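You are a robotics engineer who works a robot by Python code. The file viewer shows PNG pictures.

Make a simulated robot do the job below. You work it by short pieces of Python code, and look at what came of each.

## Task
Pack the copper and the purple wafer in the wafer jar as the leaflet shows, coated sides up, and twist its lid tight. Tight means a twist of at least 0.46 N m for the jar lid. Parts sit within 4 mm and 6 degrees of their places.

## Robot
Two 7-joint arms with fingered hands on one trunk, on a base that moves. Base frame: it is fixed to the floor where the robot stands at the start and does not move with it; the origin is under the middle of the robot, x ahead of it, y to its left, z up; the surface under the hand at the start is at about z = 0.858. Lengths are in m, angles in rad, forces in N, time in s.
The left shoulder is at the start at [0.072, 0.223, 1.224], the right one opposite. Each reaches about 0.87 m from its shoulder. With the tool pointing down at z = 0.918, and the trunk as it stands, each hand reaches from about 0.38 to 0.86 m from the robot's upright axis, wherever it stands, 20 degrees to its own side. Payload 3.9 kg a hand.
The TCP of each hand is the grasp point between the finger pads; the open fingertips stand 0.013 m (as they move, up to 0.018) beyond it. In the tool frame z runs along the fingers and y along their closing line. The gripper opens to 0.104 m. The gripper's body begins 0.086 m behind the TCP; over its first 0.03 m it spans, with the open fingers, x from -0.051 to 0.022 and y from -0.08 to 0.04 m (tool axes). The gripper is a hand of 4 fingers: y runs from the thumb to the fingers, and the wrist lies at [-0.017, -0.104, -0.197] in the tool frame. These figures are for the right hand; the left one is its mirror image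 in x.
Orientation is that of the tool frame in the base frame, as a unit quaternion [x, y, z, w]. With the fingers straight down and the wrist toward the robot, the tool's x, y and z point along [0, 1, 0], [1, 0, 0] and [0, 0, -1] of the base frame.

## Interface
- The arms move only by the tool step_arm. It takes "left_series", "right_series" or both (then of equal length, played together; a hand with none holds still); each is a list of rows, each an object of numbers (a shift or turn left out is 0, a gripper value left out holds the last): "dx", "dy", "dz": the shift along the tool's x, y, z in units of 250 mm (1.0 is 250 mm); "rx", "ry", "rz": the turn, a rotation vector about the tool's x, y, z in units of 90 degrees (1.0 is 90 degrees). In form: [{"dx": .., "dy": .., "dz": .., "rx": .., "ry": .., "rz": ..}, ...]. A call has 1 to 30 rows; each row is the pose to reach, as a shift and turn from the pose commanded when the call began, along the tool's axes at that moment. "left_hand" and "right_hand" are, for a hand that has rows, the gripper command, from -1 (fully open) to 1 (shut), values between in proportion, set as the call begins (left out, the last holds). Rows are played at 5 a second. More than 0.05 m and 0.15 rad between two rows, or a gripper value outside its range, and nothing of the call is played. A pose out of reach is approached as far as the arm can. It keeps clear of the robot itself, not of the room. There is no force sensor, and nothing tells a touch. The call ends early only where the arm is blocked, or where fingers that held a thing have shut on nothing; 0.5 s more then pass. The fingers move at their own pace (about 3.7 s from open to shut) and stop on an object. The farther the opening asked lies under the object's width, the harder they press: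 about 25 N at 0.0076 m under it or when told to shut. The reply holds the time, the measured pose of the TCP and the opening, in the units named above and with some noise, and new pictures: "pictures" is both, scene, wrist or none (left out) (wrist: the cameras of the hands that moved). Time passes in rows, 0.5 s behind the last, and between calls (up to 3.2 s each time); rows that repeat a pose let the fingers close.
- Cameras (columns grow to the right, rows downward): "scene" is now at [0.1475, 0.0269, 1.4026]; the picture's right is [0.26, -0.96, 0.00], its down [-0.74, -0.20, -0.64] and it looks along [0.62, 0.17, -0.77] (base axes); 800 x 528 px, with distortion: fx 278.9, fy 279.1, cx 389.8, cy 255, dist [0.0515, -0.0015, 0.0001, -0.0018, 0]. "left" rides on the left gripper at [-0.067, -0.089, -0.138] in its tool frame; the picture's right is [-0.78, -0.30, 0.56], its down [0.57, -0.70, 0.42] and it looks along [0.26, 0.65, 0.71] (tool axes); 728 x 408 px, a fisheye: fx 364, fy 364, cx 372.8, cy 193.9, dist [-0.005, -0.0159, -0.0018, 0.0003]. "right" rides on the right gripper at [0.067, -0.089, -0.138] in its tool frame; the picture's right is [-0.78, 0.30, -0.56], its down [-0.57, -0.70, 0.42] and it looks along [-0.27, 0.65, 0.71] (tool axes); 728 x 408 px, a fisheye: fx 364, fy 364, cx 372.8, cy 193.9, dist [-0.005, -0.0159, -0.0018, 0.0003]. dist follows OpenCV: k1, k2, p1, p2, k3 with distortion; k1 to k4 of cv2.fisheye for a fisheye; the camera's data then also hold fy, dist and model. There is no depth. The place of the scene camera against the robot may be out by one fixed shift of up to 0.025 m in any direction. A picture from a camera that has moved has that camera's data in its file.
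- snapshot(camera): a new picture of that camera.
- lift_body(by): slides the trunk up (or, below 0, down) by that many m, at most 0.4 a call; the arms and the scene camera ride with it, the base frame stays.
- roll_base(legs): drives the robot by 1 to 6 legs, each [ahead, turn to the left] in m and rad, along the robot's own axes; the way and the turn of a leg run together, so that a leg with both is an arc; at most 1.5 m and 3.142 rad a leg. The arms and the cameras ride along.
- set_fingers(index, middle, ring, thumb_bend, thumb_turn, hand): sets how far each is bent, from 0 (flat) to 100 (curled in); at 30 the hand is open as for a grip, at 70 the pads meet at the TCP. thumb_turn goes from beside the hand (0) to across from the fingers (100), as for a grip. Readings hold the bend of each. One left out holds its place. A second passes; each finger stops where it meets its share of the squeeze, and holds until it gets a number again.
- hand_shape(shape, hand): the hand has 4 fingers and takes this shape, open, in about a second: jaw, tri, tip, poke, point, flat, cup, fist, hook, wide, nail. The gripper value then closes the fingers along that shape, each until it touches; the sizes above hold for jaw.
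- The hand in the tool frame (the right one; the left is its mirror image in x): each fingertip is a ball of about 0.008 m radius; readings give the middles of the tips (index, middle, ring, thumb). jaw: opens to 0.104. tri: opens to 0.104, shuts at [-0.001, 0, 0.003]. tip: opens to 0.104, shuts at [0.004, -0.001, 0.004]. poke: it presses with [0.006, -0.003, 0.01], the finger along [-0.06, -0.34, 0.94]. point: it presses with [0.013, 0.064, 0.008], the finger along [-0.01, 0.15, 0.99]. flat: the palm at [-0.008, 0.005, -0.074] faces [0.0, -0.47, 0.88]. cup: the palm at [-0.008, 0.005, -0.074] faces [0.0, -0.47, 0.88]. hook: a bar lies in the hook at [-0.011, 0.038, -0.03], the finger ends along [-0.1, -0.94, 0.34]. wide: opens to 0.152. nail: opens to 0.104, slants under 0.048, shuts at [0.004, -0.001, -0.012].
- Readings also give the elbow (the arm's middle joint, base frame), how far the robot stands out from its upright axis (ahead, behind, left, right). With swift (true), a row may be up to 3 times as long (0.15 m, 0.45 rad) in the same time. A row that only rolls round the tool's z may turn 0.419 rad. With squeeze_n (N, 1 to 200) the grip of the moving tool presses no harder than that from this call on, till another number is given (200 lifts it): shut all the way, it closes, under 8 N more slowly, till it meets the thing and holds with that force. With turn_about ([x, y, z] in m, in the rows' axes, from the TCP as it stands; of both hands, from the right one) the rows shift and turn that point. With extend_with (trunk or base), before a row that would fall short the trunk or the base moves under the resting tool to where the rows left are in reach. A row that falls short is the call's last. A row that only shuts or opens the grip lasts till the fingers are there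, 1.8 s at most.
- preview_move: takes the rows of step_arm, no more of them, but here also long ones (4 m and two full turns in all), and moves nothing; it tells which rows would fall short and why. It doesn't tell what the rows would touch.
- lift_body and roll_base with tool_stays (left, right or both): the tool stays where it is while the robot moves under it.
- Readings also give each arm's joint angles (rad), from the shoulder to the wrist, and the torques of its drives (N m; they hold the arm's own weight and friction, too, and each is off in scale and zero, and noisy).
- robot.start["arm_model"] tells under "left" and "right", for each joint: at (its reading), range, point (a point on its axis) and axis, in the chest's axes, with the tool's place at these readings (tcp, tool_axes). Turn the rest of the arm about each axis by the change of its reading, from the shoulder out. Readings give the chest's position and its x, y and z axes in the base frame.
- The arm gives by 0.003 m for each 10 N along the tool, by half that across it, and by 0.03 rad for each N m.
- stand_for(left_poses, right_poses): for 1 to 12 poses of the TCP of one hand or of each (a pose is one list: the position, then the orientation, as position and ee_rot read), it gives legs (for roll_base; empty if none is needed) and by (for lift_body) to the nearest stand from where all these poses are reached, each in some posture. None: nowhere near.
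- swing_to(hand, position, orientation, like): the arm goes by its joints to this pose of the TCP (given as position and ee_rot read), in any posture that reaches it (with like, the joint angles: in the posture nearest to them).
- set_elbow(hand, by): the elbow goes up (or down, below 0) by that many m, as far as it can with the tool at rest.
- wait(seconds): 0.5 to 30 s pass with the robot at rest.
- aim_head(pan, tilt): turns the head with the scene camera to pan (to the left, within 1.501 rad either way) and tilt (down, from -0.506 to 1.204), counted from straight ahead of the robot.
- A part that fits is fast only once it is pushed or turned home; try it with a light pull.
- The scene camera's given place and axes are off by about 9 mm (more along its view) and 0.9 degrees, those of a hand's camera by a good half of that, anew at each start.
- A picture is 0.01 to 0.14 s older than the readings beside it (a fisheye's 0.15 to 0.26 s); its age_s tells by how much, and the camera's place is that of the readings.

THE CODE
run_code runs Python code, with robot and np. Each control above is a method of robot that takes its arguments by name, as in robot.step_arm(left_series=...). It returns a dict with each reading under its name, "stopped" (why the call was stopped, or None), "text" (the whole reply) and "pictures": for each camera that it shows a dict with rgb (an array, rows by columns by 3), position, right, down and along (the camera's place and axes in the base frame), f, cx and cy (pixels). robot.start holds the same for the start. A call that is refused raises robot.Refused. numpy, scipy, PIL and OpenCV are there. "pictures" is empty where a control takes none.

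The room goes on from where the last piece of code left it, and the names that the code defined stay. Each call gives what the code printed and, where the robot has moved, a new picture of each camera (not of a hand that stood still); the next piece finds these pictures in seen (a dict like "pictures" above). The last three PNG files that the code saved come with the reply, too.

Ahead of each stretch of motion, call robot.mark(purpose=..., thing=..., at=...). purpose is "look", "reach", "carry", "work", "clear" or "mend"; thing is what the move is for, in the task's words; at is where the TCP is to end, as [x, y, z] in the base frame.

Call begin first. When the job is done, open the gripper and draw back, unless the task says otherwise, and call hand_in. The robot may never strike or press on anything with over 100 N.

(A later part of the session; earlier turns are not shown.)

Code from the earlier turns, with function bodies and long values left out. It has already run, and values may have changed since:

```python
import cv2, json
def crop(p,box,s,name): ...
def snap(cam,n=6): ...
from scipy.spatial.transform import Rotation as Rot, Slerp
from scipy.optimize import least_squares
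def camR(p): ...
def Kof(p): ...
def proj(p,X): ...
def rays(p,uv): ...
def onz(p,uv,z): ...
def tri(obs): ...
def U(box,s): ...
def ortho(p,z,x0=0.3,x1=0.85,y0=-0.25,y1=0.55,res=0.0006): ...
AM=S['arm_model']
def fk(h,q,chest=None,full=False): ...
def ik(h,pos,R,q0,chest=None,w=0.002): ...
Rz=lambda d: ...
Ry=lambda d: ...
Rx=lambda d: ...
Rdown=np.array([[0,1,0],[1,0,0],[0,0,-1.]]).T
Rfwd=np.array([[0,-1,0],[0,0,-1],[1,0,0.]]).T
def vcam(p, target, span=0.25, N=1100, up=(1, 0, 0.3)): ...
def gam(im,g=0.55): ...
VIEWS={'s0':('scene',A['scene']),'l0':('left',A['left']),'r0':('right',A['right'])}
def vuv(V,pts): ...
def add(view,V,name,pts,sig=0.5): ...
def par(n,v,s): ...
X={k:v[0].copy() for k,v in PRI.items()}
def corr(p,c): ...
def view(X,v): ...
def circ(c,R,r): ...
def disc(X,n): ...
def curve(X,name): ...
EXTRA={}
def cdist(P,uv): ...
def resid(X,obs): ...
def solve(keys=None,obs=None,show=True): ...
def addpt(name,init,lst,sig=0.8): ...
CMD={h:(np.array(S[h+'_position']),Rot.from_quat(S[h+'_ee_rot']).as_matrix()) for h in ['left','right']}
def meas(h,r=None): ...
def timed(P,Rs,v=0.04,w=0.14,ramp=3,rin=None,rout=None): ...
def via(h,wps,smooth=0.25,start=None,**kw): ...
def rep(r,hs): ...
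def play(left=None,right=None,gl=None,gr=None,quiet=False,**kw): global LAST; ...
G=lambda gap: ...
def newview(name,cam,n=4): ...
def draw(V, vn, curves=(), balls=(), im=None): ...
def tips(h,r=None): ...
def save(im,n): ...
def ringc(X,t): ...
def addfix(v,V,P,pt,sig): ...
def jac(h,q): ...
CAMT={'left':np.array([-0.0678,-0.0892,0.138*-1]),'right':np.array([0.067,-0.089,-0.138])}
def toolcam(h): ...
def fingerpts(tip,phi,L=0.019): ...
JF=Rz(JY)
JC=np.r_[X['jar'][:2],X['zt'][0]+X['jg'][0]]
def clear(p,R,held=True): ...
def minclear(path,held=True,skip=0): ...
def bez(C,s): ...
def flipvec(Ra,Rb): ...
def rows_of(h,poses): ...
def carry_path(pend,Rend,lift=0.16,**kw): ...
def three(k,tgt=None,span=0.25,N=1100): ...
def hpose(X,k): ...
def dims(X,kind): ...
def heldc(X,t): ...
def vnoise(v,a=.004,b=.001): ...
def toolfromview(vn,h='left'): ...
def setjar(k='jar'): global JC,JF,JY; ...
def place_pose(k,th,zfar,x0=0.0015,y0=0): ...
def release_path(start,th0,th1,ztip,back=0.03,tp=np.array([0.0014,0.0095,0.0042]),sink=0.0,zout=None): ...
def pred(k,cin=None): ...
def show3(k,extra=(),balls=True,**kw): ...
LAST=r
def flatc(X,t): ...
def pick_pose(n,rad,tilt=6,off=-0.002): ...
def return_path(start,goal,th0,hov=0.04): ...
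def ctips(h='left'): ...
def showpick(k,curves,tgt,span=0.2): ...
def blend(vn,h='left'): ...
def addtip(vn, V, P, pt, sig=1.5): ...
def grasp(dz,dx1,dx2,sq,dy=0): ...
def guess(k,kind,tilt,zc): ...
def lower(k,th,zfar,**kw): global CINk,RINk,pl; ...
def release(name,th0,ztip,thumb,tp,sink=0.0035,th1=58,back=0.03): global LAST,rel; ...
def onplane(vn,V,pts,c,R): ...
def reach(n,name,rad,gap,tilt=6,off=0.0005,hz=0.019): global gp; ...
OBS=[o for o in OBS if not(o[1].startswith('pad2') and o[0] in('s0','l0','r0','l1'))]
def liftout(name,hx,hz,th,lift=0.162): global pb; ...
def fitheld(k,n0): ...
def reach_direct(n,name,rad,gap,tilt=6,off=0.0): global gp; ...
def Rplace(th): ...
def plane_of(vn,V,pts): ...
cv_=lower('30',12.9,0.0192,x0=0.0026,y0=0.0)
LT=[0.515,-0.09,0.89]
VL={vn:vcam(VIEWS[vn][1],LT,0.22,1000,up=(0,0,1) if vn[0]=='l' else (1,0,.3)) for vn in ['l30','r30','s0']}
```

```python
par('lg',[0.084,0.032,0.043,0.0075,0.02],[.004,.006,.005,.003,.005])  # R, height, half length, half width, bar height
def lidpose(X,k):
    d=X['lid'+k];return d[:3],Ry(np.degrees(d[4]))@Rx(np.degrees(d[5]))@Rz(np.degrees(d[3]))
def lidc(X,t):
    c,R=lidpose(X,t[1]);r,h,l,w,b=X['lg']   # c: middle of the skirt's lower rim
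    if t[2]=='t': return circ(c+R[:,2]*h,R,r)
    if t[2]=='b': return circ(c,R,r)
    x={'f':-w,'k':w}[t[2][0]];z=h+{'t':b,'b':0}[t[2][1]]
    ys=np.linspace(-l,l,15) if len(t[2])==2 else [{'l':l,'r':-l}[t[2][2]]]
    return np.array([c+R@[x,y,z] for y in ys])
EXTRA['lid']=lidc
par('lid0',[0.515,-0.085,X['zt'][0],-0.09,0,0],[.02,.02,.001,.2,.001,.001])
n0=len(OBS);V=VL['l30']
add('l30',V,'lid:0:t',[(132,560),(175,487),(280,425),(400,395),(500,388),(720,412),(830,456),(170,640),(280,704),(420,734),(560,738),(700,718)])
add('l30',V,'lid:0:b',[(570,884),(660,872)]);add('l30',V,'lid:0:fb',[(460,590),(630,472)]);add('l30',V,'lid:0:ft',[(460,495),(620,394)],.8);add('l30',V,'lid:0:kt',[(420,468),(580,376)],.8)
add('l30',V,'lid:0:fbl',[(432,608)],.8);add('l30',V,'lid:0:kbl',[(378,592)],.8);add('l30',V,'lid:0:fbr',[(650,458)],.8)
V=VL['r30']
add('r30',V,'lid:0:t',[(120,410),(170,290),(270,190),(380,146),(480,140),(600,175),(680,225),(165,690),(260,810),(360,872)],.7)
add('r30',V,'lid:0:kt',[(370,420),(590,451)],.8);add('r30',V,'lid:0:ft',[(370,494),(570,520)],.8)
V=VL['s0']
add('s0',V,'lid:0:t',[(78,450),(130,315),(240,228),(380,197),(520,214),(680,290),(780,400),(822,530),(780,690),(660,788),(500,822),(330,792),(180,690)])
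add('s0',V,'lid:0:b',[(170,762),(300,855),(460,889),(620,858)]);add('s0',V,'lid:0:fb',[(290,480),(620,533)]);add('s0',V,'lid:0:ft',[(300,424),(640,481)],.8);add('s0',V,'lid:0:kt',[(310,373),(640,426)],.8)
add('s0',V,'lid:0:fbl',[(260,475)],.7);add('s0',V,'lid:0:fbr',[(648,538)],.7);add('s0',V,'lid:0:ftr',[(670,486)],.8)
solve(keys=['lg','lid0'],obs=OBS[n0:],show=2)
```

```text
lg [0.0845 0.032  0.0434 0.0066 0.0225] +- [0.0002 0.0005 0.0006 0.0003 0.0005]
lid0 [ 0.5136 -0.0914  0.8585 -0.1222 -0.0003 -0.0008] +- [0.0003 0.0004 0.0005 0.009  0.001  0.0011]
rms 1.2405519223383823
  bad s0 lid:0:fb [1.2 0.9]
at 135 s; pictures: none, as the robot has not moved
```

```python
def Rplace(th): return JF@Ry(th)@Rfwd
LC,LR=lidpose(X,'0');LY=np.degrees(X['lid0'][3]);Rl=Rz(LY)@Rdown
gl_=LC+[0,0,0.032+0.0145]
park=(np.array([0.36,0.25,0.905]),Rz(-55)@Ry(3)@Rfwd)
tcm=toolcam('left');pts=np.vstack([circ(JC,np.eye(3),.087)[::18],circ(JC+[0,0,.08],np.eye(3),.087)[::18]])
uv=proj(tcm,(pts-park[0])@park[1]);print('jar in left cam',uv.min(0),uv.max(0),'cam',park[0]+park[1]@CAMT['left'])
pL=via('left',[(CMD['left'][0]+[-.04,.008,.015],Rplace(52)),park],v=0.03,w=0.12)
print(len(pL),robot.preview_move(left_series=rows_of('left',pL))['text'][:100],minclear(pL,False,3))
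on=JC+[0,0,0.033+0.0145]
ch=np.array(LAST['chest position'])
for a0 in [0,60]:
    seq=[(gl_,Rl),(on+[0,0,.05],Rz(a0)@Rl)]+[(on,Rz(a)@Rl) for a in np.arange(a0,-331,-15)]
    print(a0,len(seq),robot.preview_move(right_series=rows_of('right',seq))['text'])
qq=np.array(LAST['right_joint angles'])
for x in [(gl_,Rl),(on,Rl)]: qq,e=ik('right',x[0],x[1],qq,ch);print(qq,e)
for a in np.arange(0,-331,-10):
    qq,e=ik('right',on,Rz(a)@Rl,qq,ch)
    if a%30==0: print(a,qq,round(e,4),fk('right',qq,ch,True)[2][3])
```

```text
jar in left cam [467.4349 176.6383] [664.2079 361.9705] cam [0.3389 0.3974 1.0009]
13 every row is in reach
left fingertips at the last pose, as now bent (base frame): [[0.367, 0.253, 0. {'rack': (np.float64(0.107), 8), 'discs': (np.float64(0.122), 3), 'leaf': (np.float64(0.23), 3), 'leaf2': (np.float64(0.347), 12), 'right': (np.float64(0.098), 3), 'jar': (np.float64(0.037), 3)}
0 25 right hand would fall short: row 2, 3, 4, 5, 6, 7, 8, 9, 10, 11, 12, 13, 14, 15, 16, 17, 18, 19, 23, 24, 25 (row 2: the arm would meet the other arm; short by 0.14 m and 0.0 rad; the last pose is in reach with the trunk moved by -0.15 m; with extend_with the robot looks for a place from which the rows are in reach)
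right fingertips at the last pose, as now bent (base frame): [[0.593, 0.166, 0.908], [0.603, 0.145, 0.907], [0.612, 0.123, 0.911], [0.488, 0.108, 0.91]]
60 29 right hand would fall short: row 2, 3, 4, 5, 6, 7, 8, 9, 10, 11, 12, 13, 14, 15, 16, 17, 18, 19, 20, 21, 22, 23, 27, 28, 29 (row 2: the arm would meet the other arm; short by 0.081 m and 0.367 rad; the last pose is in reach with the trunk moved by -0.15 m; with extend_with the robot looks for a place from which the rows are in reach)
right fingertips at the last pose, as now bent (base frame): [[0.593, 0.166, 0.908], [0.603, 0.145, 0.907], [0.612, 0.123, 0.911], [0.488, 0.108, 0.91]]
[ 0.9783  0.8619 -1.3933  1.7873 -2.6571  1.1507 -1.5927] 1.7164121792056563e-05
[ 1.1136  0.1416 -1.3128  1.1463 -2.6731  1.2775 -1.6421] 3.2472167251857156e-05
0 [ 1.1136  0.1414 -1.3128  1.146  -2.6731  1.2775 -1.6422] 0.0 [ 0.3444 -0.1845  1.2215]
-30 [ 1.1341 -0.0865 -1.2137  0.8349 -2.7223  1.5317 -1.3107] 0.0 [ 0.3266 -0.1211  1.2209]
-60 [ 1.256  -0.3914 -0.8924  0.2493 -2.8523  1.5852 -1.0568] 0.0086 [ 0.2935 -0.0404  1.2536]
-90 [ 1.2906 -0.3914 -0.6638  0.1602 -2.8523  1.7072 -0.6862] 0.0432 [ 0.2995 -0.0406  1.2657]
-120 [ 1.2825 -0.3478 -0.3961  0.134  -2.8523  1.7771 -0.2814] 0.0659 [ 0.3124 -0.0553  1.2686]
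-150 [ 1.2458 -0.2942 -0.1121  0.1313 -2.8523  1.7657  0.1403] 0.0717 [ 0.3246 -0.0768  1.2634]
-180 [ 1.2014 -0.25    0.1501  0.1297 -2.8523  1.6663  0.5476] 0.0592 [ 0.3323 -0.0978  1.2538]
-210 [ 1.1568 -0.2212  0.3547  0.1293 -2.8523  1.4973  0.9247] 0.0311 [ 0.3348 -0.1143  1.2423]
-240 [ 0.9318 -0.2817  0.3671  0.4602 -2.8466  1.412   1.3359] 0.0 [ 0.3021 -0.1154  1.1883]
-270 [ 0.5619 -0.3539  0.1456  0.9786 -2.8523  1.3     1.8184] 0.0 [ 0.23   -0.1118  1.1238]
-300 [ 0.4097 -0.1867 -0.2459  1.2182 -2.8523  1.08    2.5539] 0.0 [ 0.2056 -0.1532  1.0941]
-330 [ 0.3798 -0.0771 -0.3194  1.2696 -2.8523  0.9703  2.992 ] 0.0708 [ 0.2027 -0.1833  1.0863]
at 135 s; pictures: scene
```

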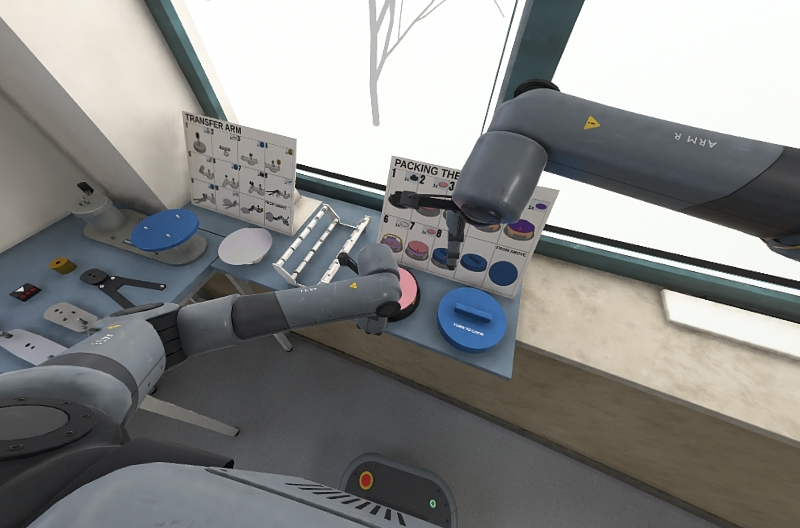

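```python
def ikm(h,pos,R,q0,chest):
    lo,hi=np.array(AM[h]['range']).T
    def f(q):
        p,Rt=fk(h,q,chest);return np.r_[p-pos,0.3*Rot.from_matrix(Rt@R.T).as_rotvec(),0.002*(q-q0),0.01*np.maximum(0,0.35-np.minimum(q-lo,hi-q))]
    s=least_squares(f,np.clip(q0,lo+.02,hi-.02),bounds=(lo+.01,hi-.01));return s.x,np.linalg.norm(s.fun[:6])
for h,dz,q0,a0 in [('left',0,[0.3,0.5,-0.4,1.8,0.5,-1.2,0.8],90),('right',-0.18,LAST['right_joint angles'],60)]:
    c2=ch+[0,0,dz];qq=np.array(q0,float);print(h,dz)
    for a in np.arange(a0,-301,-10):
        qq,e=ikm(h,on,Rz(a)@Rl,qq,c2)
        if a%30==0: print(a,qq.round(2),round(e,4),fk(h,qq,c2,True)[2][3].round(2))
for a in [0,-180]: print('left at lid',a,ikm('left',gl_,Rz(a)@Rl,np.array(LAST['left_joint angles']) if a else np.array([0.3,0.3,-0.6,1.8,0.5,-1.2,0.]),ch))
```

```text
left 0
90 [ 0.37 -0.12 -0.44  1.25 -0.54 -1.87  1.9 ] 0.0001 [0.2  0.17 1.09]
60 [ 0.21 -0.01 -0.52  1.5  -0.55 -1.61  1.46] 0.0 [0.16 0.2  1.07]
30 [ 0.12  0.19 -0.58  1.7  -0.33 -1.36  1.06] 0.0 [0.13 0.26 1.06]
0 [ 0.12  0.4  -0.59  1.82  0.05 -1.13  0.61] 0.0 [0.13 0.32 1.08]
-30 [ 0.22  0.62 -0.62  1.83  0.58 -0.98  0.08] 0.0 [0.16 0.37 1.11]
-60 [ 0.38  0.7  -0.63  1.71  1.13 -1.03 -0.58] 0.0 [0.2  0.39 1.14]
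-90 [ 0.56  0.65 -0.66  1.48  1.44 -1.29 -1.18] 0.0 [0.25 0.37 1.16]
-120 [ 0.76  0.55 -0.75  1.21  1.54 -1.57 -1.66] 0.0 [0.3  0.33 1.18]
-150 [ 1.01  0.49 -1.1   0.98  1.72 -1.68 -2.13] 0.0 [0.34 0.29 1.23]
-180 [ 1.25  0.4  -1.56  0.9   1.92 -1.68 -2.57] 0.0 [0.37 0.24 1.27]
-210 [ 1.29  0.39 -1.67  1.06  1.74 -1.7  -2.88] 0.0002 [0.37 0.24 1.28]
-240 [ 1.42  0.48 -1.89  1.46  1.57 -1.55 -2.99] 0.0284 [0.38 0.26 1.32]
-270 [ 1.89  0.21 -2.53  1.79  1.56 -0.91 -2.99] 0.0538 [0.37 0.15 1.42]
-300 [ 1.84  0.33 -2.56  1.94  0.98 -0.98 -2.99] 0.063 [0.38 0.19 1.42]
right -0.18
60 [ 1.44  0.58 -1.39  1.42 -1.75  0.8  -2.87] 0.0002 [ 0.38 -0.28  1.17]
30 [ 1.54  0.51 -1.42  1.5  -2.09  1.05 -2.07] 0.0 [ 0.38 -0.25  1.19]
0 [ 1.59  0.35 -1.42  1.39 -2.16  1.39 -1.57] 0.0 [ 0.38 -0.2   1.19]
-30 [ 1.64  0.16 -1.43  1.12 -2.09  1.66 -1.21] 0.0 [ 0.37 -0.14  1.19]
-60 [ 1.84 -0.07 -1.78  0.7  -1.54  1.7  -0.92] 0.0 [ 0.34 -0.07  1.21]
-90 [ 1.76 -0.36 -2.31  0.09 -0.92  1.91 -0.78] 0.0085 [ 0.31 -0.03  1.15]
-120 [ 1.74 -0.29 -2.56  0.13 -0.43  1.97 -0.31] 0.0324 [ 0.32 -0.05  1.15]
-150 [ 1.71 -0.2  -2.56  0.18 -0.15  1.94  0.17] 0.0379 [ 0.34 -0.07  1.15]
-180 [ 1.67 -0.13 -2.56  0.22  0.1   1.81  0.62] 0.0233 [ 0.35 -0.09  1.15]
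-210 [ 1.7   0.06 -2.23  0.5  -0.04  1.49  1.06] 0.0 [ 0.37 -0.13  1.17]
-240 [ 1.81  0.35 -2.16  1.06 -0.02  0.93  1.44] 0.0 [ 0.38 -0.19  1.24]
-270 [ 1.93  0.47 -2.22  1.41  0.02  0.44  1.84] 0.0 [ 0.37 -0.22  1.28]
-300 [ 2.12  0.42 -2.35  1.56 -0.23  0.11  2.66] 0.0001 [ 0.35 -0.19  1.32]
left at lid 0 (array([ 0.2801, -0.045 , -0.8702,  1.4594, -0.3099, -1.231 ,  0.9   ]), np.float64(3.512925492502147e-05))
left at lid -180 (array([ 1.2567, -0.234 , -1.1998,  0.3697,  1.581 , -1.7242, -2.4575]), np.float64(0.025769252452902933))
at 135 s; pictures: none, as the robot has not moved
```

```python
for psi,dz in [(30,0),(40,0),(30,-0.1),(40,-0.1)]:
    B=Rz(psi);c2=ch+[0,0,dz];qq=np.array(LAST['right_joint angles']);print('psi',psi,dz)
    qq,e=ikm('right',B.T@gl_,B.T@Rl,qq,c2);print('lid',qq.round(2),round(e,4),(B@fk('right',qq,c2,True)[2][3]).round(2))
    for a in np.arange(30,-321,-10):
        qq,e=ikm('right',B.T@on,B.T@Rz(a)@Rl,qq,c2)
        if a%30==0: print(a,qq.round(2),round(e,4),(B@fk('right',qq,c2,True)[2][3]).round(2))
p=VIEWS['s30'][1];im=ortho(view(X,'s30')|{'rgb':gam(p['rgb'],.6)},0.0,x0=-0.2,x1=1.1,y0=-0.7,y1=1.1,res=0.0015) if False else None
sc=dict(view(X,'s25'));sc['rgb']=gam(sc['rgb'],.6);save(cv2.resize(sc['rgb'],None,fx=1.7,fy=1.7,interpolation=cv2.INTER_CUBIC),'a')
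save(cv2.resize(gam(VIEWS['l32'][1]['rgb'],.6),None,fx=1.7,fy=1.7,interpolation=cv2.INTER_CUBIC),'b')
for nm,uv,z in [('base tip',(365,454),.25),('base tip',(345,470),.25),('base tip',(450,485),.25),('base',(460,520),.25),('leg1',(289,350),0),('leg2',(238,434),0),('wall foot',(350,365),0),('wall foot',(600,470),0),('side table',(70,403),.858),('side table',(205,268),.858)]: print(nm,onz(sc,uv,z))
print(LAST['stands out'])
```

```text
psi 30 0
lid [ 0.8   1.52 -1.49  2.16 -2.73  1.1  -1.14] 0.0002 [ 0.4  -0.34  1.34]
30 [ 1.12  1.02 -1.56  1.77 -2.56  0.95 -1.58] 0.0 [ 0.47 -0.21  1.31]
0 [ 1.14  0.86 -1.54  1.67 -2.48  1.32 -1.18] 0.0 [ 0.47 -0.16  1.29]
-30 [ 1.1   0.7  -1.44  1.45 -2.35  1.61 -0.88] 0.0 [ 0.46 -0.12  1.26]
-60 [ 1.21  0.57 -1.56  1.16 -2.01  1.68 -0.53] 0.0 [ 0.46 -0.08  1.28]
-90 [ 1.28  0.46 -1.72  0.86 -1.59  1.68 -0.26] 0.0 [ 0.45 -0.04  1.28]
-120 [ 1.28  0.42 -1.83  0.64 -1.21  1.67  0.01] 0.0 [ 0.44 -0.03  1.27]
-150 [ 1.21  0.47 -1.77  0.59 -1.    1.63  0.35] 0.0 [ 0.45 -0.06  1.26]
-180 [ 1.14  0.64 -1.66  0.75 -0.86  1.44  0.76] 0.0 [ 0.46 -0.11  1.26]
-210 [ 1.05  0.84 -1.58  1.03 -0.78  1.11  1.17] 0.0 [ 0.46 -0.17  1.26]
-240 [ 0.99  1.02 -1.57  1.3  -0.77  0.7   1.6 ] 0.0 [ 0.46 -0.22  1.28]
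-270 [ 1.14  1.12 -1.83  1.53 -0.86  0.22  2.2 ] 0.0 [ 0.46 -0.23  1.32]
-300 [ 1.41  1.05 -2.24  1.82 -0.06 -0.42  2.01] 0.0 [ 0.47 -0.2   1.36]
psi 40 0
lid [ 0.55  1.71 -1.37  2.24 -2.78  1.06 -1.  ] 0.0002 [ 0.42 -0.31  1.37]
30 [ 0.94  1.26 -1.45  1.91 -2.61  0.98 -1.52] 0.0 [ 0.48 -0.2   1.31]
0 [ 1.07  1.1  -1.55  1.81 -2.48  1.32 -1.07] 0.0 [ 0.49 -0.15  1.31]
-30 [ 1.04  0.95 -1.45  1.62 -2.3   1.59 -0.77] 0.0 [ 0.49 -0.11  1.28]
-60 [ 1.12  0.83 -1.52  1.36 -1.99  1.67 -0.44] 0.0 [ 0.49 -0.07  1.28]
-90 [ 1.18  0.76 -1.63  1.11 -1.62  1.67 -0.15] 0.0 [ 0.49 -0.05  1.29]
-120 [ 1.15  0.76 -1.63  0.94 -1.35  1.66  0.14] 0.0 [ 0.48 -0.05  1.28]
-150 [ 1.06  0.81 -1.53  0.89 -1.15  1.59  0.48] 0.0 [ 0.48 -0.08  1.26]
-180 [ 0.94  0.94 -1.43  1.   -0.99  1.4   0.85] 0.0 [ 0.48 -0.12  1.26]
-210 [ 0.82  1.1  -1.35  1.21 -0.88  1.08  1.22] 0.0 [ 0.48 -0.18  1.26]
-240 [ 0.72  1.25 -1.33  1.45 -0.85  0.67  1.62] 0.0 [ 0.47 -0.22  1.28]
-270 [ 0.87  1.37 -1.6   1.65 -1.01  0.21  2.28] 0.0 [ 0.47 -0.23  1.32]
-300 [ 1.31  1.31 -2.23  1.93 -0.18 -0.45  2.06] 0.0 [ 0.49 -0.19  1.37]
psi 30 -0.1
lid [ 0.93  1.78 -1.4   2.35 -2.47  1.12 -1.3 ] 0.0001 [ 0.37 -0.37  1.31]
30 [ 1.16  1.18 -1.38  1.95 -2.37  1.09 -1.75] 0.0 [ 0.46 -0.24  1.24]
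0 [ 1.16  1.01 -1.33  1.85 -2.38  1.5  -1.31] 0.0 [ 0.47 -0.2   1.22]
-30 [ 1.33  0.84 -1.5   1.63 -2.13  1.68 -0.86] 0.0 [ 0.48 -0.13  1.24]
-60 [ 1.53  0.69 -1.77  1.35 -1.69  1.67 -0.49] 0.0 [ 0.47 -0.08  1.27]
-90 [ 1.59  0.6  -1.96  1.11 -1.28  1.67 -0.22] 0.0 [ 0.46 -0.05  1.28]
-120 [ 1.58  0.58 -2.06  0.96 -0.93  1.67  0.07] 0.0 [ 0.46 -0.05  1.27]
-150 [ 1.51  0.66 -2.02  0.93 -0.72  1.6   0.43] 0.0 [ 0.47 -0.08  1.26]
-180 [ 1.46  0.82 -1.98  1.07 -0.57  1.39  0.81] 0.0 [ 0.48 -0.12  1.26]
-210 [ 1.43  1.01 -1.96  1.3  -0.47  1.05  1.17] 0.0 [ 0.48 -0.18  1.27]
-240 [ 1.45  1.18 -2.01  1.56 -0.45  0.64  1.55] 0.0 [ 0.47 -0.22  1.29]
-270 [ 1.62  1.23 -2.23  1.78 -0.51  0.19  2.06] 0.0 [ 0.46 -0.23  1.32]
-300 [ 1.63  1.25 -2.23  2.1   0.33 -0.47  1.64] 0.0 [ 0.46 -0.23  1.32]
psi 40 -0.1
lid [ 0.92  2.04 -1.53  2.44 -2.52  1.02 -1.18] 0.0002 [ 0.37 -0.33  1.35]
30 [ 1.15  1.45 -1.45  2.09 -2.37  1.04 -1.62] 0.0 [ 0.48 -0.22  1.28]
0 [ 1.15  1.27 -1.4   2.   -2.33  1.45 -1.19] 0.0 [ 0.49 -0.18  1.25]
-30 [ 1.25  1.1  -1.48  1.79 -2.11  1.68 -0.79] 0.0 [ 0.5  -0.13  1.25]
-60 [ 1.47  0.97 -1.77  1.54 -1.71  1.67 -0.41] 0.0 [ 0.5  -0.08  1.28]
-90 [ 1.51  0.9  -1.9   1.33 -1.35  1.67 -0.12] 0.0 [ 0.5  -0.05  1.28]
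-120 [ 1.46  0.91 -1.91  1.19 -1.08  1.66  0.18] 0.0 [ 0.5  -0.06  1.27]
-150 [ 1.39  1.   -1.86  1.16 -0.86  1.57  0.52] 0.0 [ 0.5  -0.09  1.26]
-180 [ 1.32  1.14 -1.83  1.27 -0.69  1.35  0.88] 0.0 [ 0.5  -0.13  1.26]
-210 [ 1.27  1.31 -1.82  1.47 -0.59  1.02  1.22] 0.0 [ 0.49 -0.18  1.27]
-240 [ 1.26  1.47 -1.86  1.69 -0.57  0.63  1.6 ] 0.0 [ 0.48 -0.23  1.29]
-270 [ 1.5   1.54 -2.16  1.88 -0.75  0.21  2.21] 0.0 [ 0.47 -0.23  1.32]
-300 [ 1.82  1.42 -2.56  1.86 -0.99 -0.01  2.99] 0.0442 [ 0.47 -0.2   1.35]
base tip [[0.2161 0.1421 0.25  ]]
base tip [[0.1557 0.1978 0.25  ]]
base tip [[ 0.2102 -0.1721  0.25  ]]
base [[ 0.134  -0.2124  0.25  ]]
leg1 [[0.5665 0.7152 0.    ]]
leg2 [[0.1641 0.7527 0.    ]]
wall foot [[0.5712 0.3611 0.    ]]
wall foot [[ 0.4434 -0.8126  0.    ]]
side table [[0.1258 0.7154 0.858 ]]
side table [[0.4968 0.6866 0.858 ]]
[0.583, 0.235, 0.467, 0.423]
at 135 s; pictures: a.png, b.png
```

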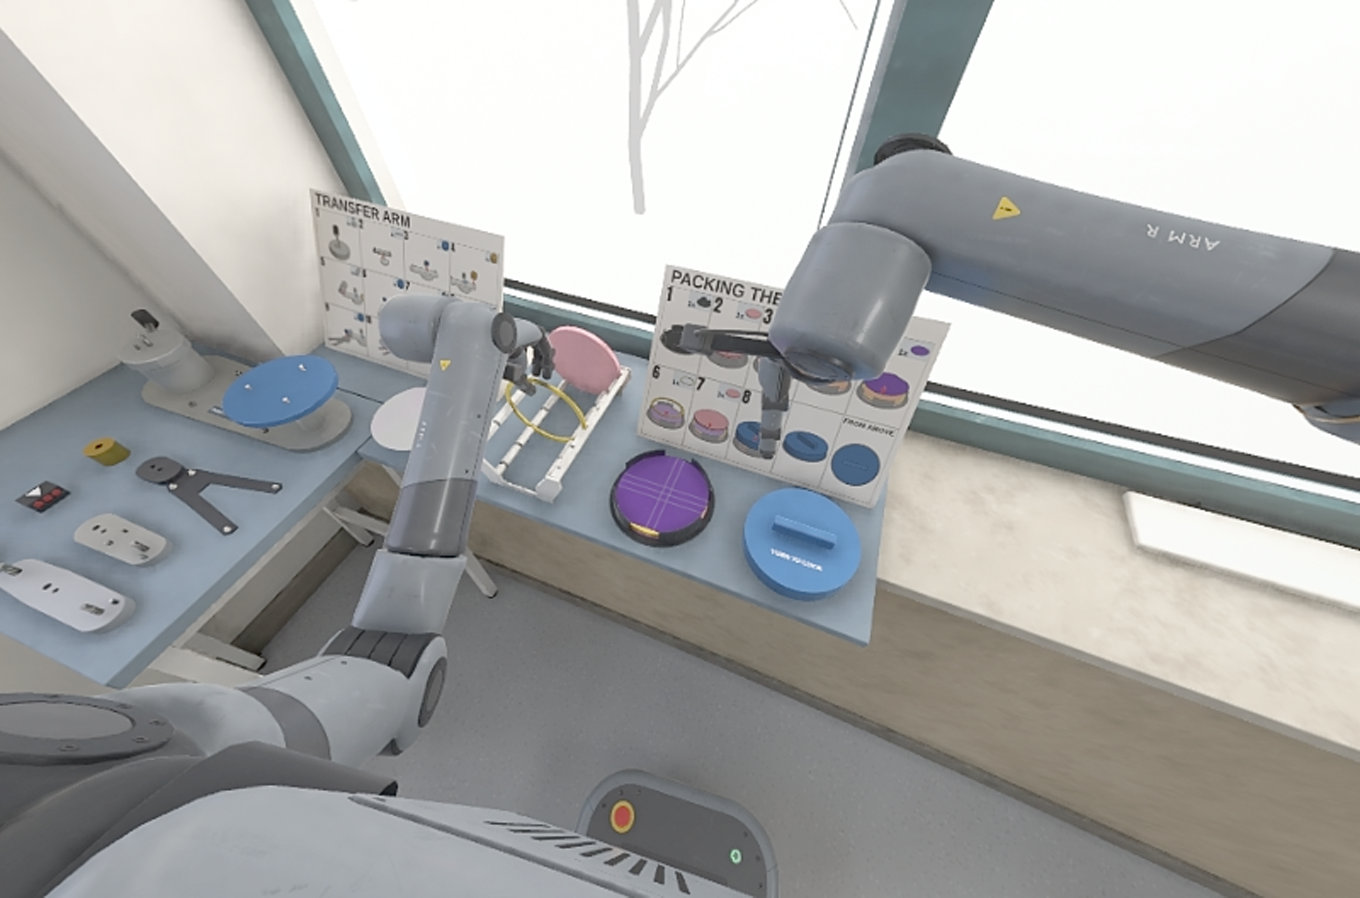

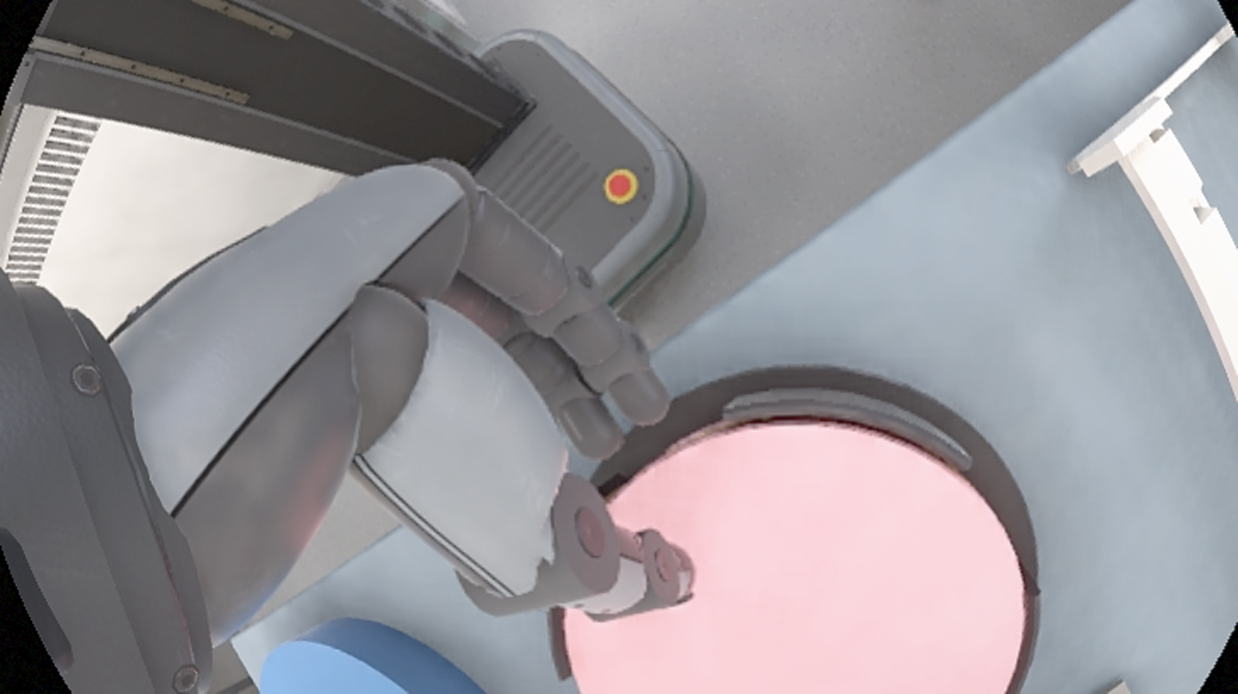

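```python
pL=via('left',[(CMD['left'][0]+[-.04,.008,.015],Rplace(52)),park],v=0.03,w=0.12)
pR=via('right',[(gl_+[0,-.005,.17],Rl),(gl_+[0,0,.055],Rl)],v=0.021)
print(len(pL),len(pR));n=max(len(pL),len(pR));pL+= [pL[-1]]*(n-len(pL));pR+=[pR[-1]]*(n-len(pR))
t=robot.preview_move(left_series=rows_of('left',pL),right_series=rows_of('right',pR))['text'];print(t[:150]);assert t.startswith('every row')
B=Rz(33);print(ikm('left',B.T@park[0],B.T@park[1],np.array(LAST['left_joint angles']),ch))
robot.mark(purpose='reach',thing='jar lid',at=list(map(float,gl_)))
r=play(left=pL,right=pR,gr=G(0.044))
RQ=[r]
```

```text
13 14
every row is in reach
left fingertips at the last pose, as now bent (base frame): [[0.367, 0.253, 0.895], [0.351, 0.242, 0.897], [0.298, 0.285, 0.913]
(array([ 1.0243,  0.9742, -1.9939,  1.7469,  0.2668,  0.2444, -2.5727]), np.float64(6.9207120282854e-05))
t 138.3 stopped None chest [0.0007, -0.0009, 1.3443] base [-0.003, -0.0033, -0.0]
left [0.3596 0.2506 0.9042] err mm [-0.4  0.6 -0.8] rot err deg [-0.06 -0.19 -0.36] gap 0.0368 [69.0, 69.0, 100.0, 51.0, 100.0]
  tips [[-0.0076, 0.0108, 0.0027], [0.0105, 0.0088, 0.0021], [0.0301, -0.0038, -0.0642], [0.0045, -0.0398, 0.0019]]
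  q [-0.351, 1.412, -0.827, 1.974, 0.091, 0.243, -2.674] tq [3.34, 7.73, 3.2, 2.9, -0.25, 0.63, 0.0] elbow [0.0302, 0.5049, 1.2785]
right [ 0.5138 -0.0918  0.9597] err mm [ 0.2 -0.4 -0.3] rot err deg [0.   0.   0.36] gap 0.0436 [53.0, 53.0, 53.0, 52.0, 100.0]
  tips [[0.0088, 0.0294, 0.0042], [-0.0112, 0.0289, 0.0039], [-0.0322, 0.0305, 0.0007], [-0.0003, -0.0309, 0.0035]]
  q [1.042, 0.946, -1.339, 1.894, -2.548, 1.213, -1.641] tq [15.23, 4.36, 8.41, 1.86, 0.0, -0.15, 0.15] elbow [0.3086, -0.3984, 1.2857]
at 138 s; pictures: scene, right, left
```

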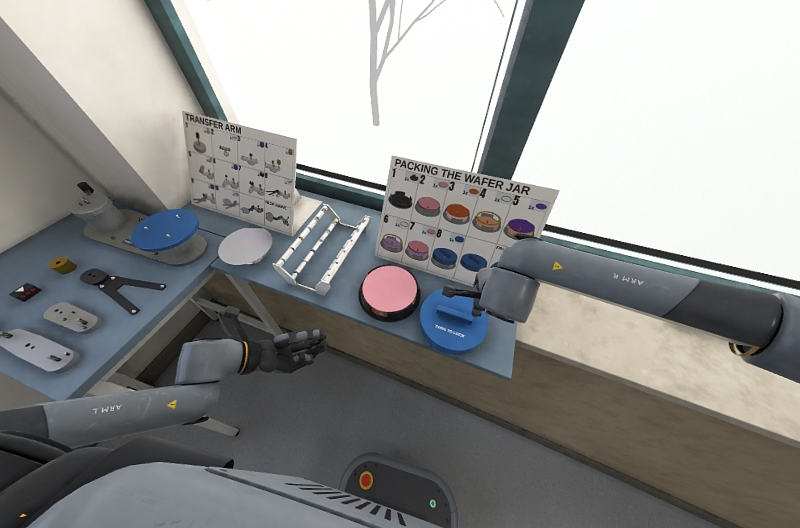

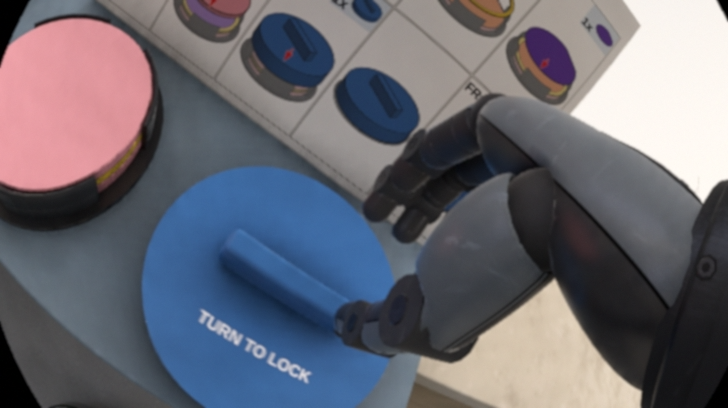

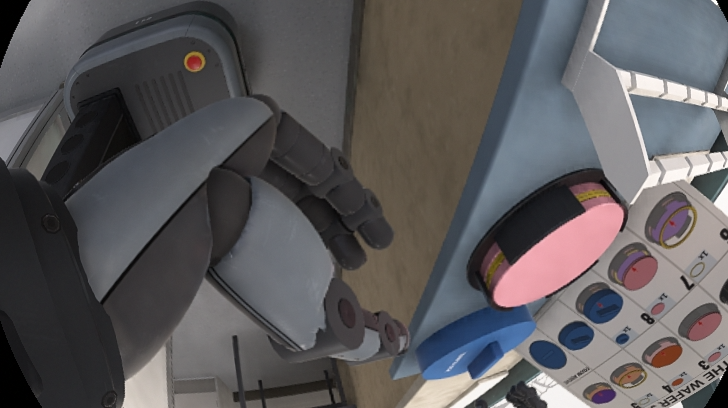

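```python
for c in ['left','right','scene']: newview(c[0]+'33',c,6)
blend('l33');blend('r33','right')
Va=vcam(VIEWS['l33'][1],JC+[0,0,.015],0.21,1100,up=(0,0,1));save(draw(Va,'l33',[circ(JC+[0,0,.0275],np.eye(3),.075)[::3],curve(X,'jar:b0')[::4]]+['jar:ot:%d'%j for j in range(8)],[],gam(Va['rgb'],.6)),'a')
Vb=vcam(VIEWS['r33'][1],[0.52,-0.02,0.89],0.42,1300);save(draw(Vb,'r33',[curve(X,'lid:0:t')[::2],'lid:0:ft','lid:0:kt',circ(JC+[0,0,.0275],np.eye(3),.075)[::3],curve(X,'jar:b0')[::4]]+['jar:ot:%d'%j for j in range(8)],ctips('right'),gam(Vb['rgb'],.7)),'b')
Vc=vcam(VIEWS['s33'][1],[0.71,0.0,0.99],0.5,1100,up=(0,0,1));save(gam(Vc['rgb'],.8),'c')
qq=np.array(LAST['left_joint angles'])
for psi in range(0,36,3):
    B=Rz(psi);qq,e=ik('left',B.T@park[0],B.T@park[1],qq,ch)
    if psi%6==0 or psi==33: print(psi,qq.round(2),round(e,4),(B@fk('left',qq,ch,True)[2][3]).round(2))
```

```text
0 [-0.35  1.41 -0.83  1.97  0.09  0.24 -2.67] 0.0 [0.03 0.5  1.28]
6 [-0.05  1.41 -1.08  1.94  0.    0.23 -2.55] 0.0 [0.02 0.51 1.27]
12 [ 0.24  1.36 -1.31  1.89 -0.09  0.24 -2.43] 0.0 [0.02 0.51 1.26]
18 [ 0.47  1.28 -1.5   1.83 -0.17  0.25 -2.32] 0.0 [0.01 0.51 1.25]
24 [ 0.66  1.17 -1.64  1.76 -0.22  0.27 -2.24] 0.0 [0.   0.51 1.25]
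30 [ 0.8   1.05 -1.75  1.69 -0.25  0.3  -2.17] 0.0 [-0.    0.5   1.24]
33 [ 0.86  0.99 -1.79  1.65 -0.26  0.32 -2.14] 0.0 [-0.01  0.5   1.24]
at 139 s; pictures: a.png, b.png, c.png
```

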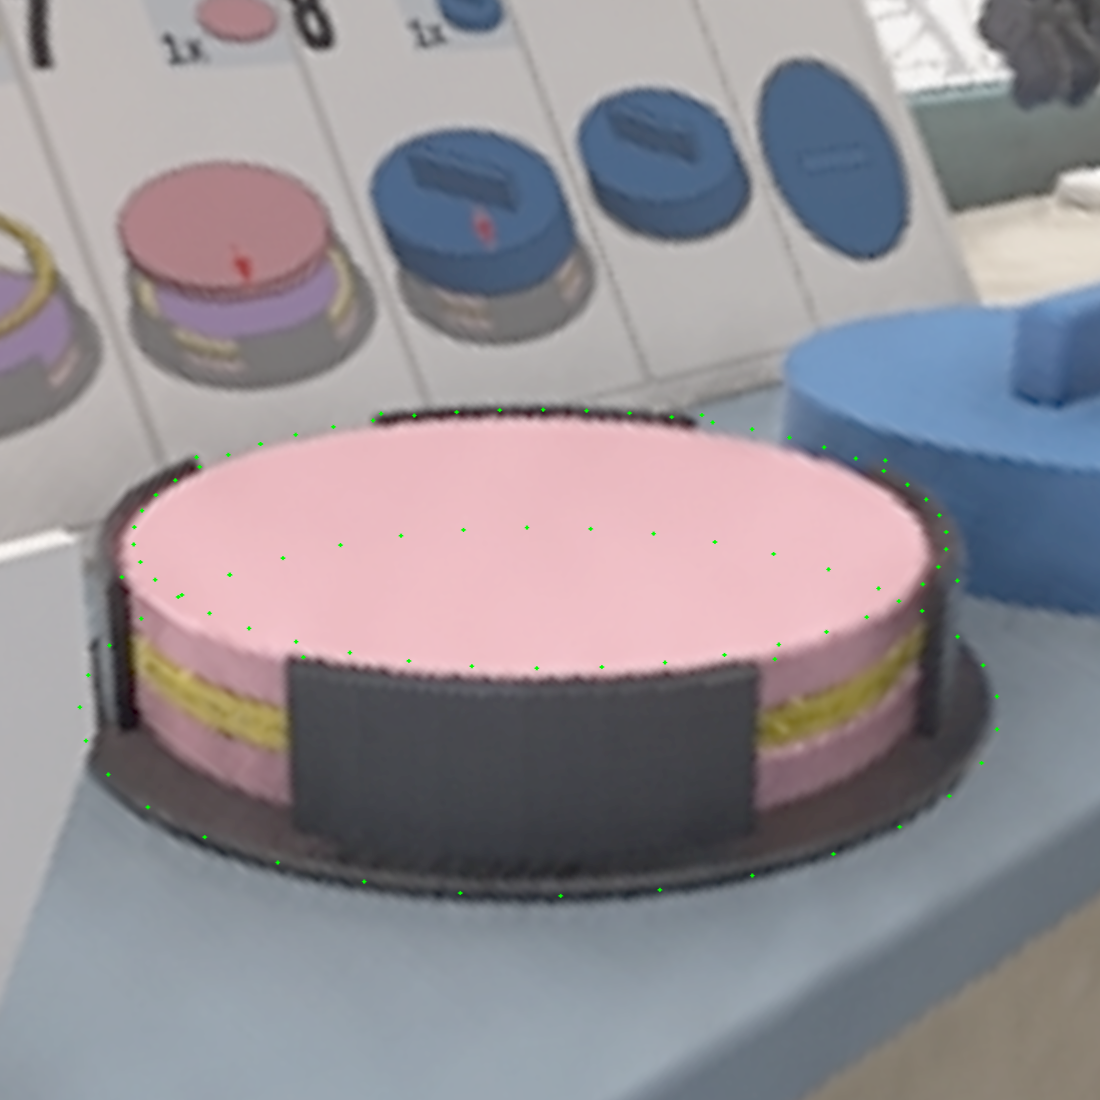

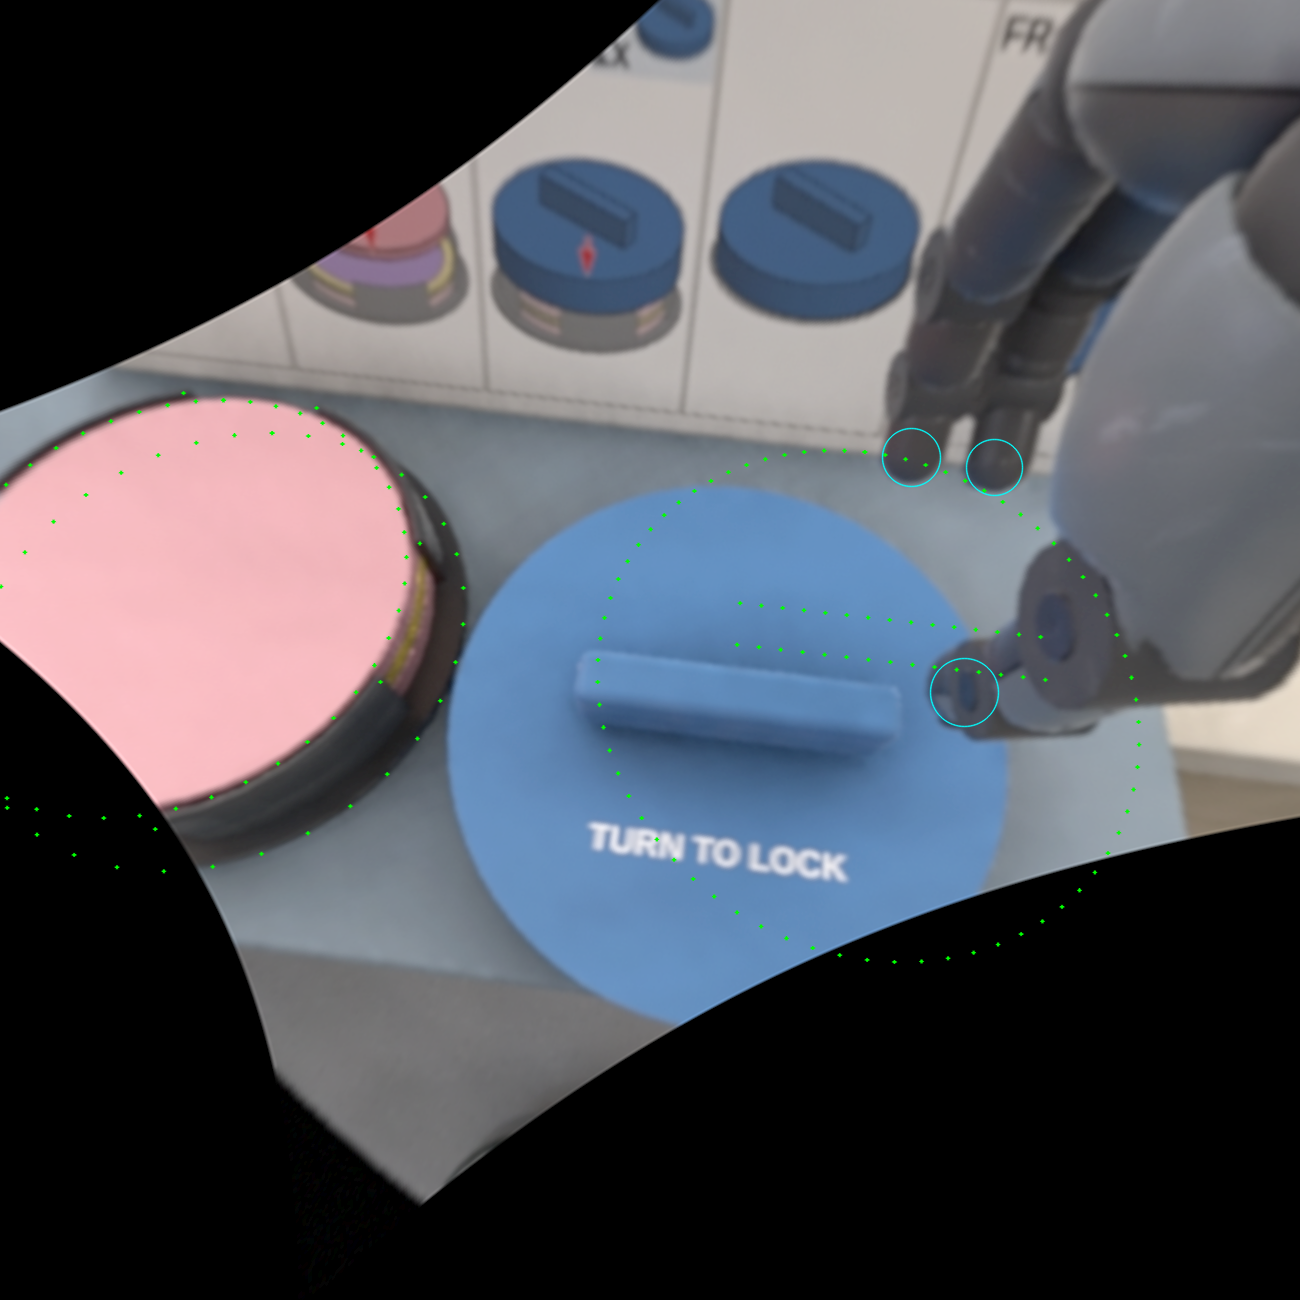

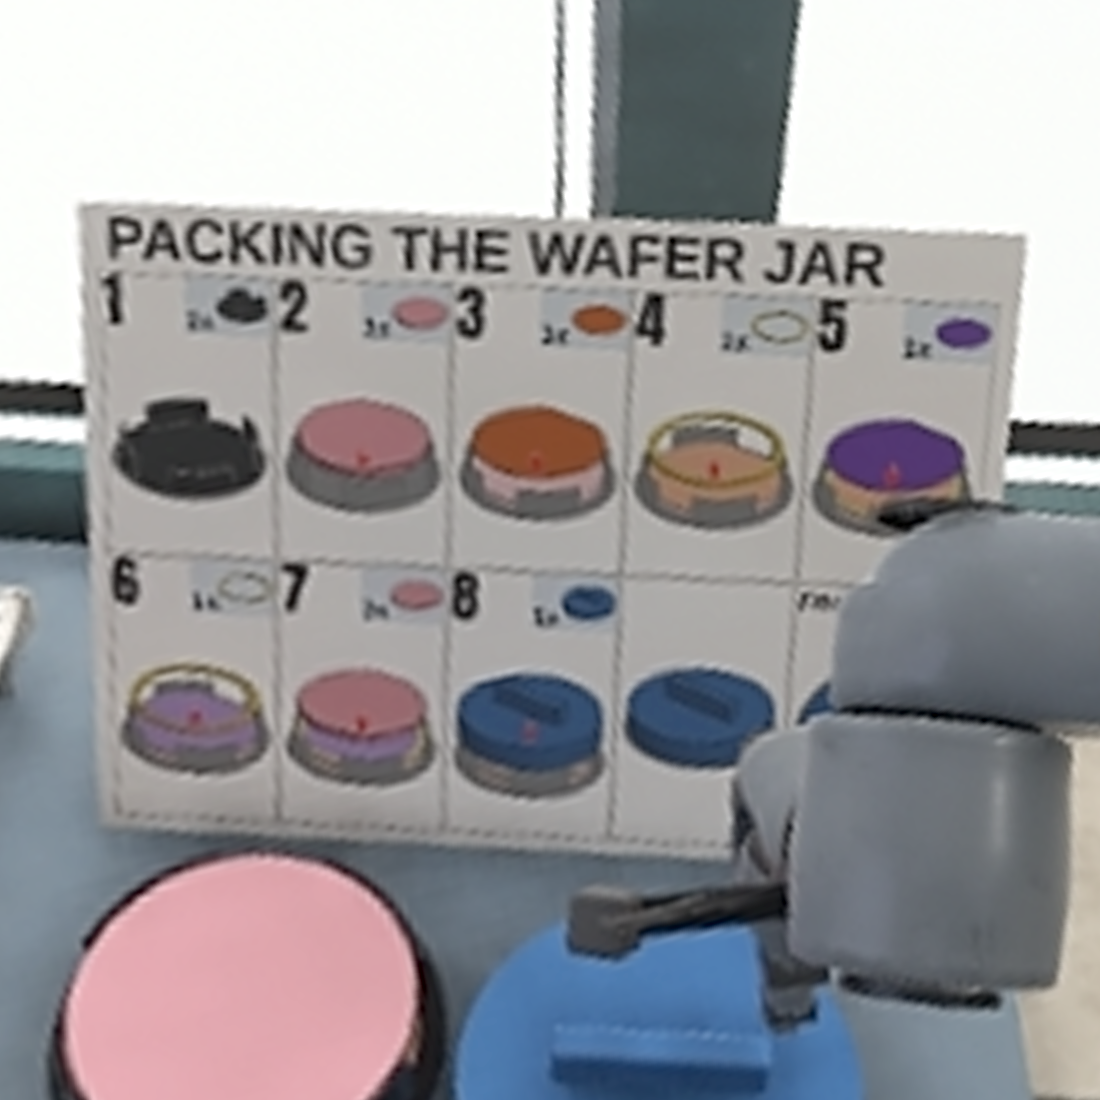

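```python
par('lid1',[0.497,-0.047,X['zt'][0],-0.12,0,0],[.02,.02,.001,.2,.001,.001])
n0=len(OBS);V=Vb
add('r33',V,'lid:1:t',[(447,740),(470,635),(540,545),(640,495),(730,486),(830,514),(920,582),(1008,770),(995,860),(480,870),(560,966),(650,1016)],.8)
add('r33',V,'lid:1:kt',[(610,652),(870,682)],.8);add('r33',V,'lid:1:ft',[(600,700),(870,738)],1)
add('r33',V,'jar:b0',[(230,862),(340,812),(420,735)],.8);add('r33',V,'jar:bf',[(467,600),(445,515)],.8)
V=Va
add('l33',V,'jar:b0',[(130,803),(260,862),(400,892),(540,901),(700,888),(850,847),(960,778)],.6);add('l33',V,'jar:bf',[(992,700)],.8)
for k,c,pt in [(2,'ot',(286,660)),(3,'ot',(759,665)),(7,'ot',(374,413)),(6,'ot',(698,417)),(0,'ot',(195,457)),(1,'if',(137,730)),(2,'of',(293,838)),(3,'of',(754,833))]: add('l33',V,'jar:%s:%d'%(c,k),[pt],.7)
add('l33',V,'lid:1:t',[(786,365),(860,322),(960,306),(860,427),(1000,461)],.7);add('l33',V,'lid:1:b',[(1000,598),(1080,611)],.7)
solve(keys=['lid1','v_r33','v_l33'],obs=OBS[n0:],show=2)
print('moved',X['lid1'][:3]-X['lid0'][:3],'gap to jar',np.linalg.norm(X['lid1'][:2]-JC[:2])-0.0845-0.087)
p,R=toolfromview('r33','right');print((p-CMD['right'][0])*1e3)
for c in ['right','scene']: newview(c[0]+'34',c,4)
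ims=[vcam(VIEWS[v][1],[0.52,0.0,0.88],0.45,700)['rgb'] for v in ['s32','s33','r33','r34']]
save(np.vstack([np.hstack(ims[:2]),np.hstack(ims[2:])]),'a')
```

```text
lid1 [ 0.4971 -0.046   0.8587 -0.134   0.0003  0.0001] +- [0.0006 0.0004 0.0004 0.0117 0.001  0.001 ]
v_r33 [ 0.0015 -0.0003  0.0004 -0.0001  0.0001 -0.0012] +- [0.0025 0.0022 0.0023 0.0006 0.0005 0.0005]
v_l33 [-0.0007  0.0018 -0.0029 -0.      0.0013  0.0004] +- [0.002  0.0016 0.0022 0.0005 0.0006 0.0005]
rms 1.4677992244407747
  bad r33 lid:1:kt [1.1 2.6]
  bad l33 jar:of:2 [0.7 3.1]
moved [-0.0165  0.0454  0.0002] gap to jar 0.011995552889517105
[-0.3418  0.8865 -0.4569]
at 139 s; pictures: a.png
```

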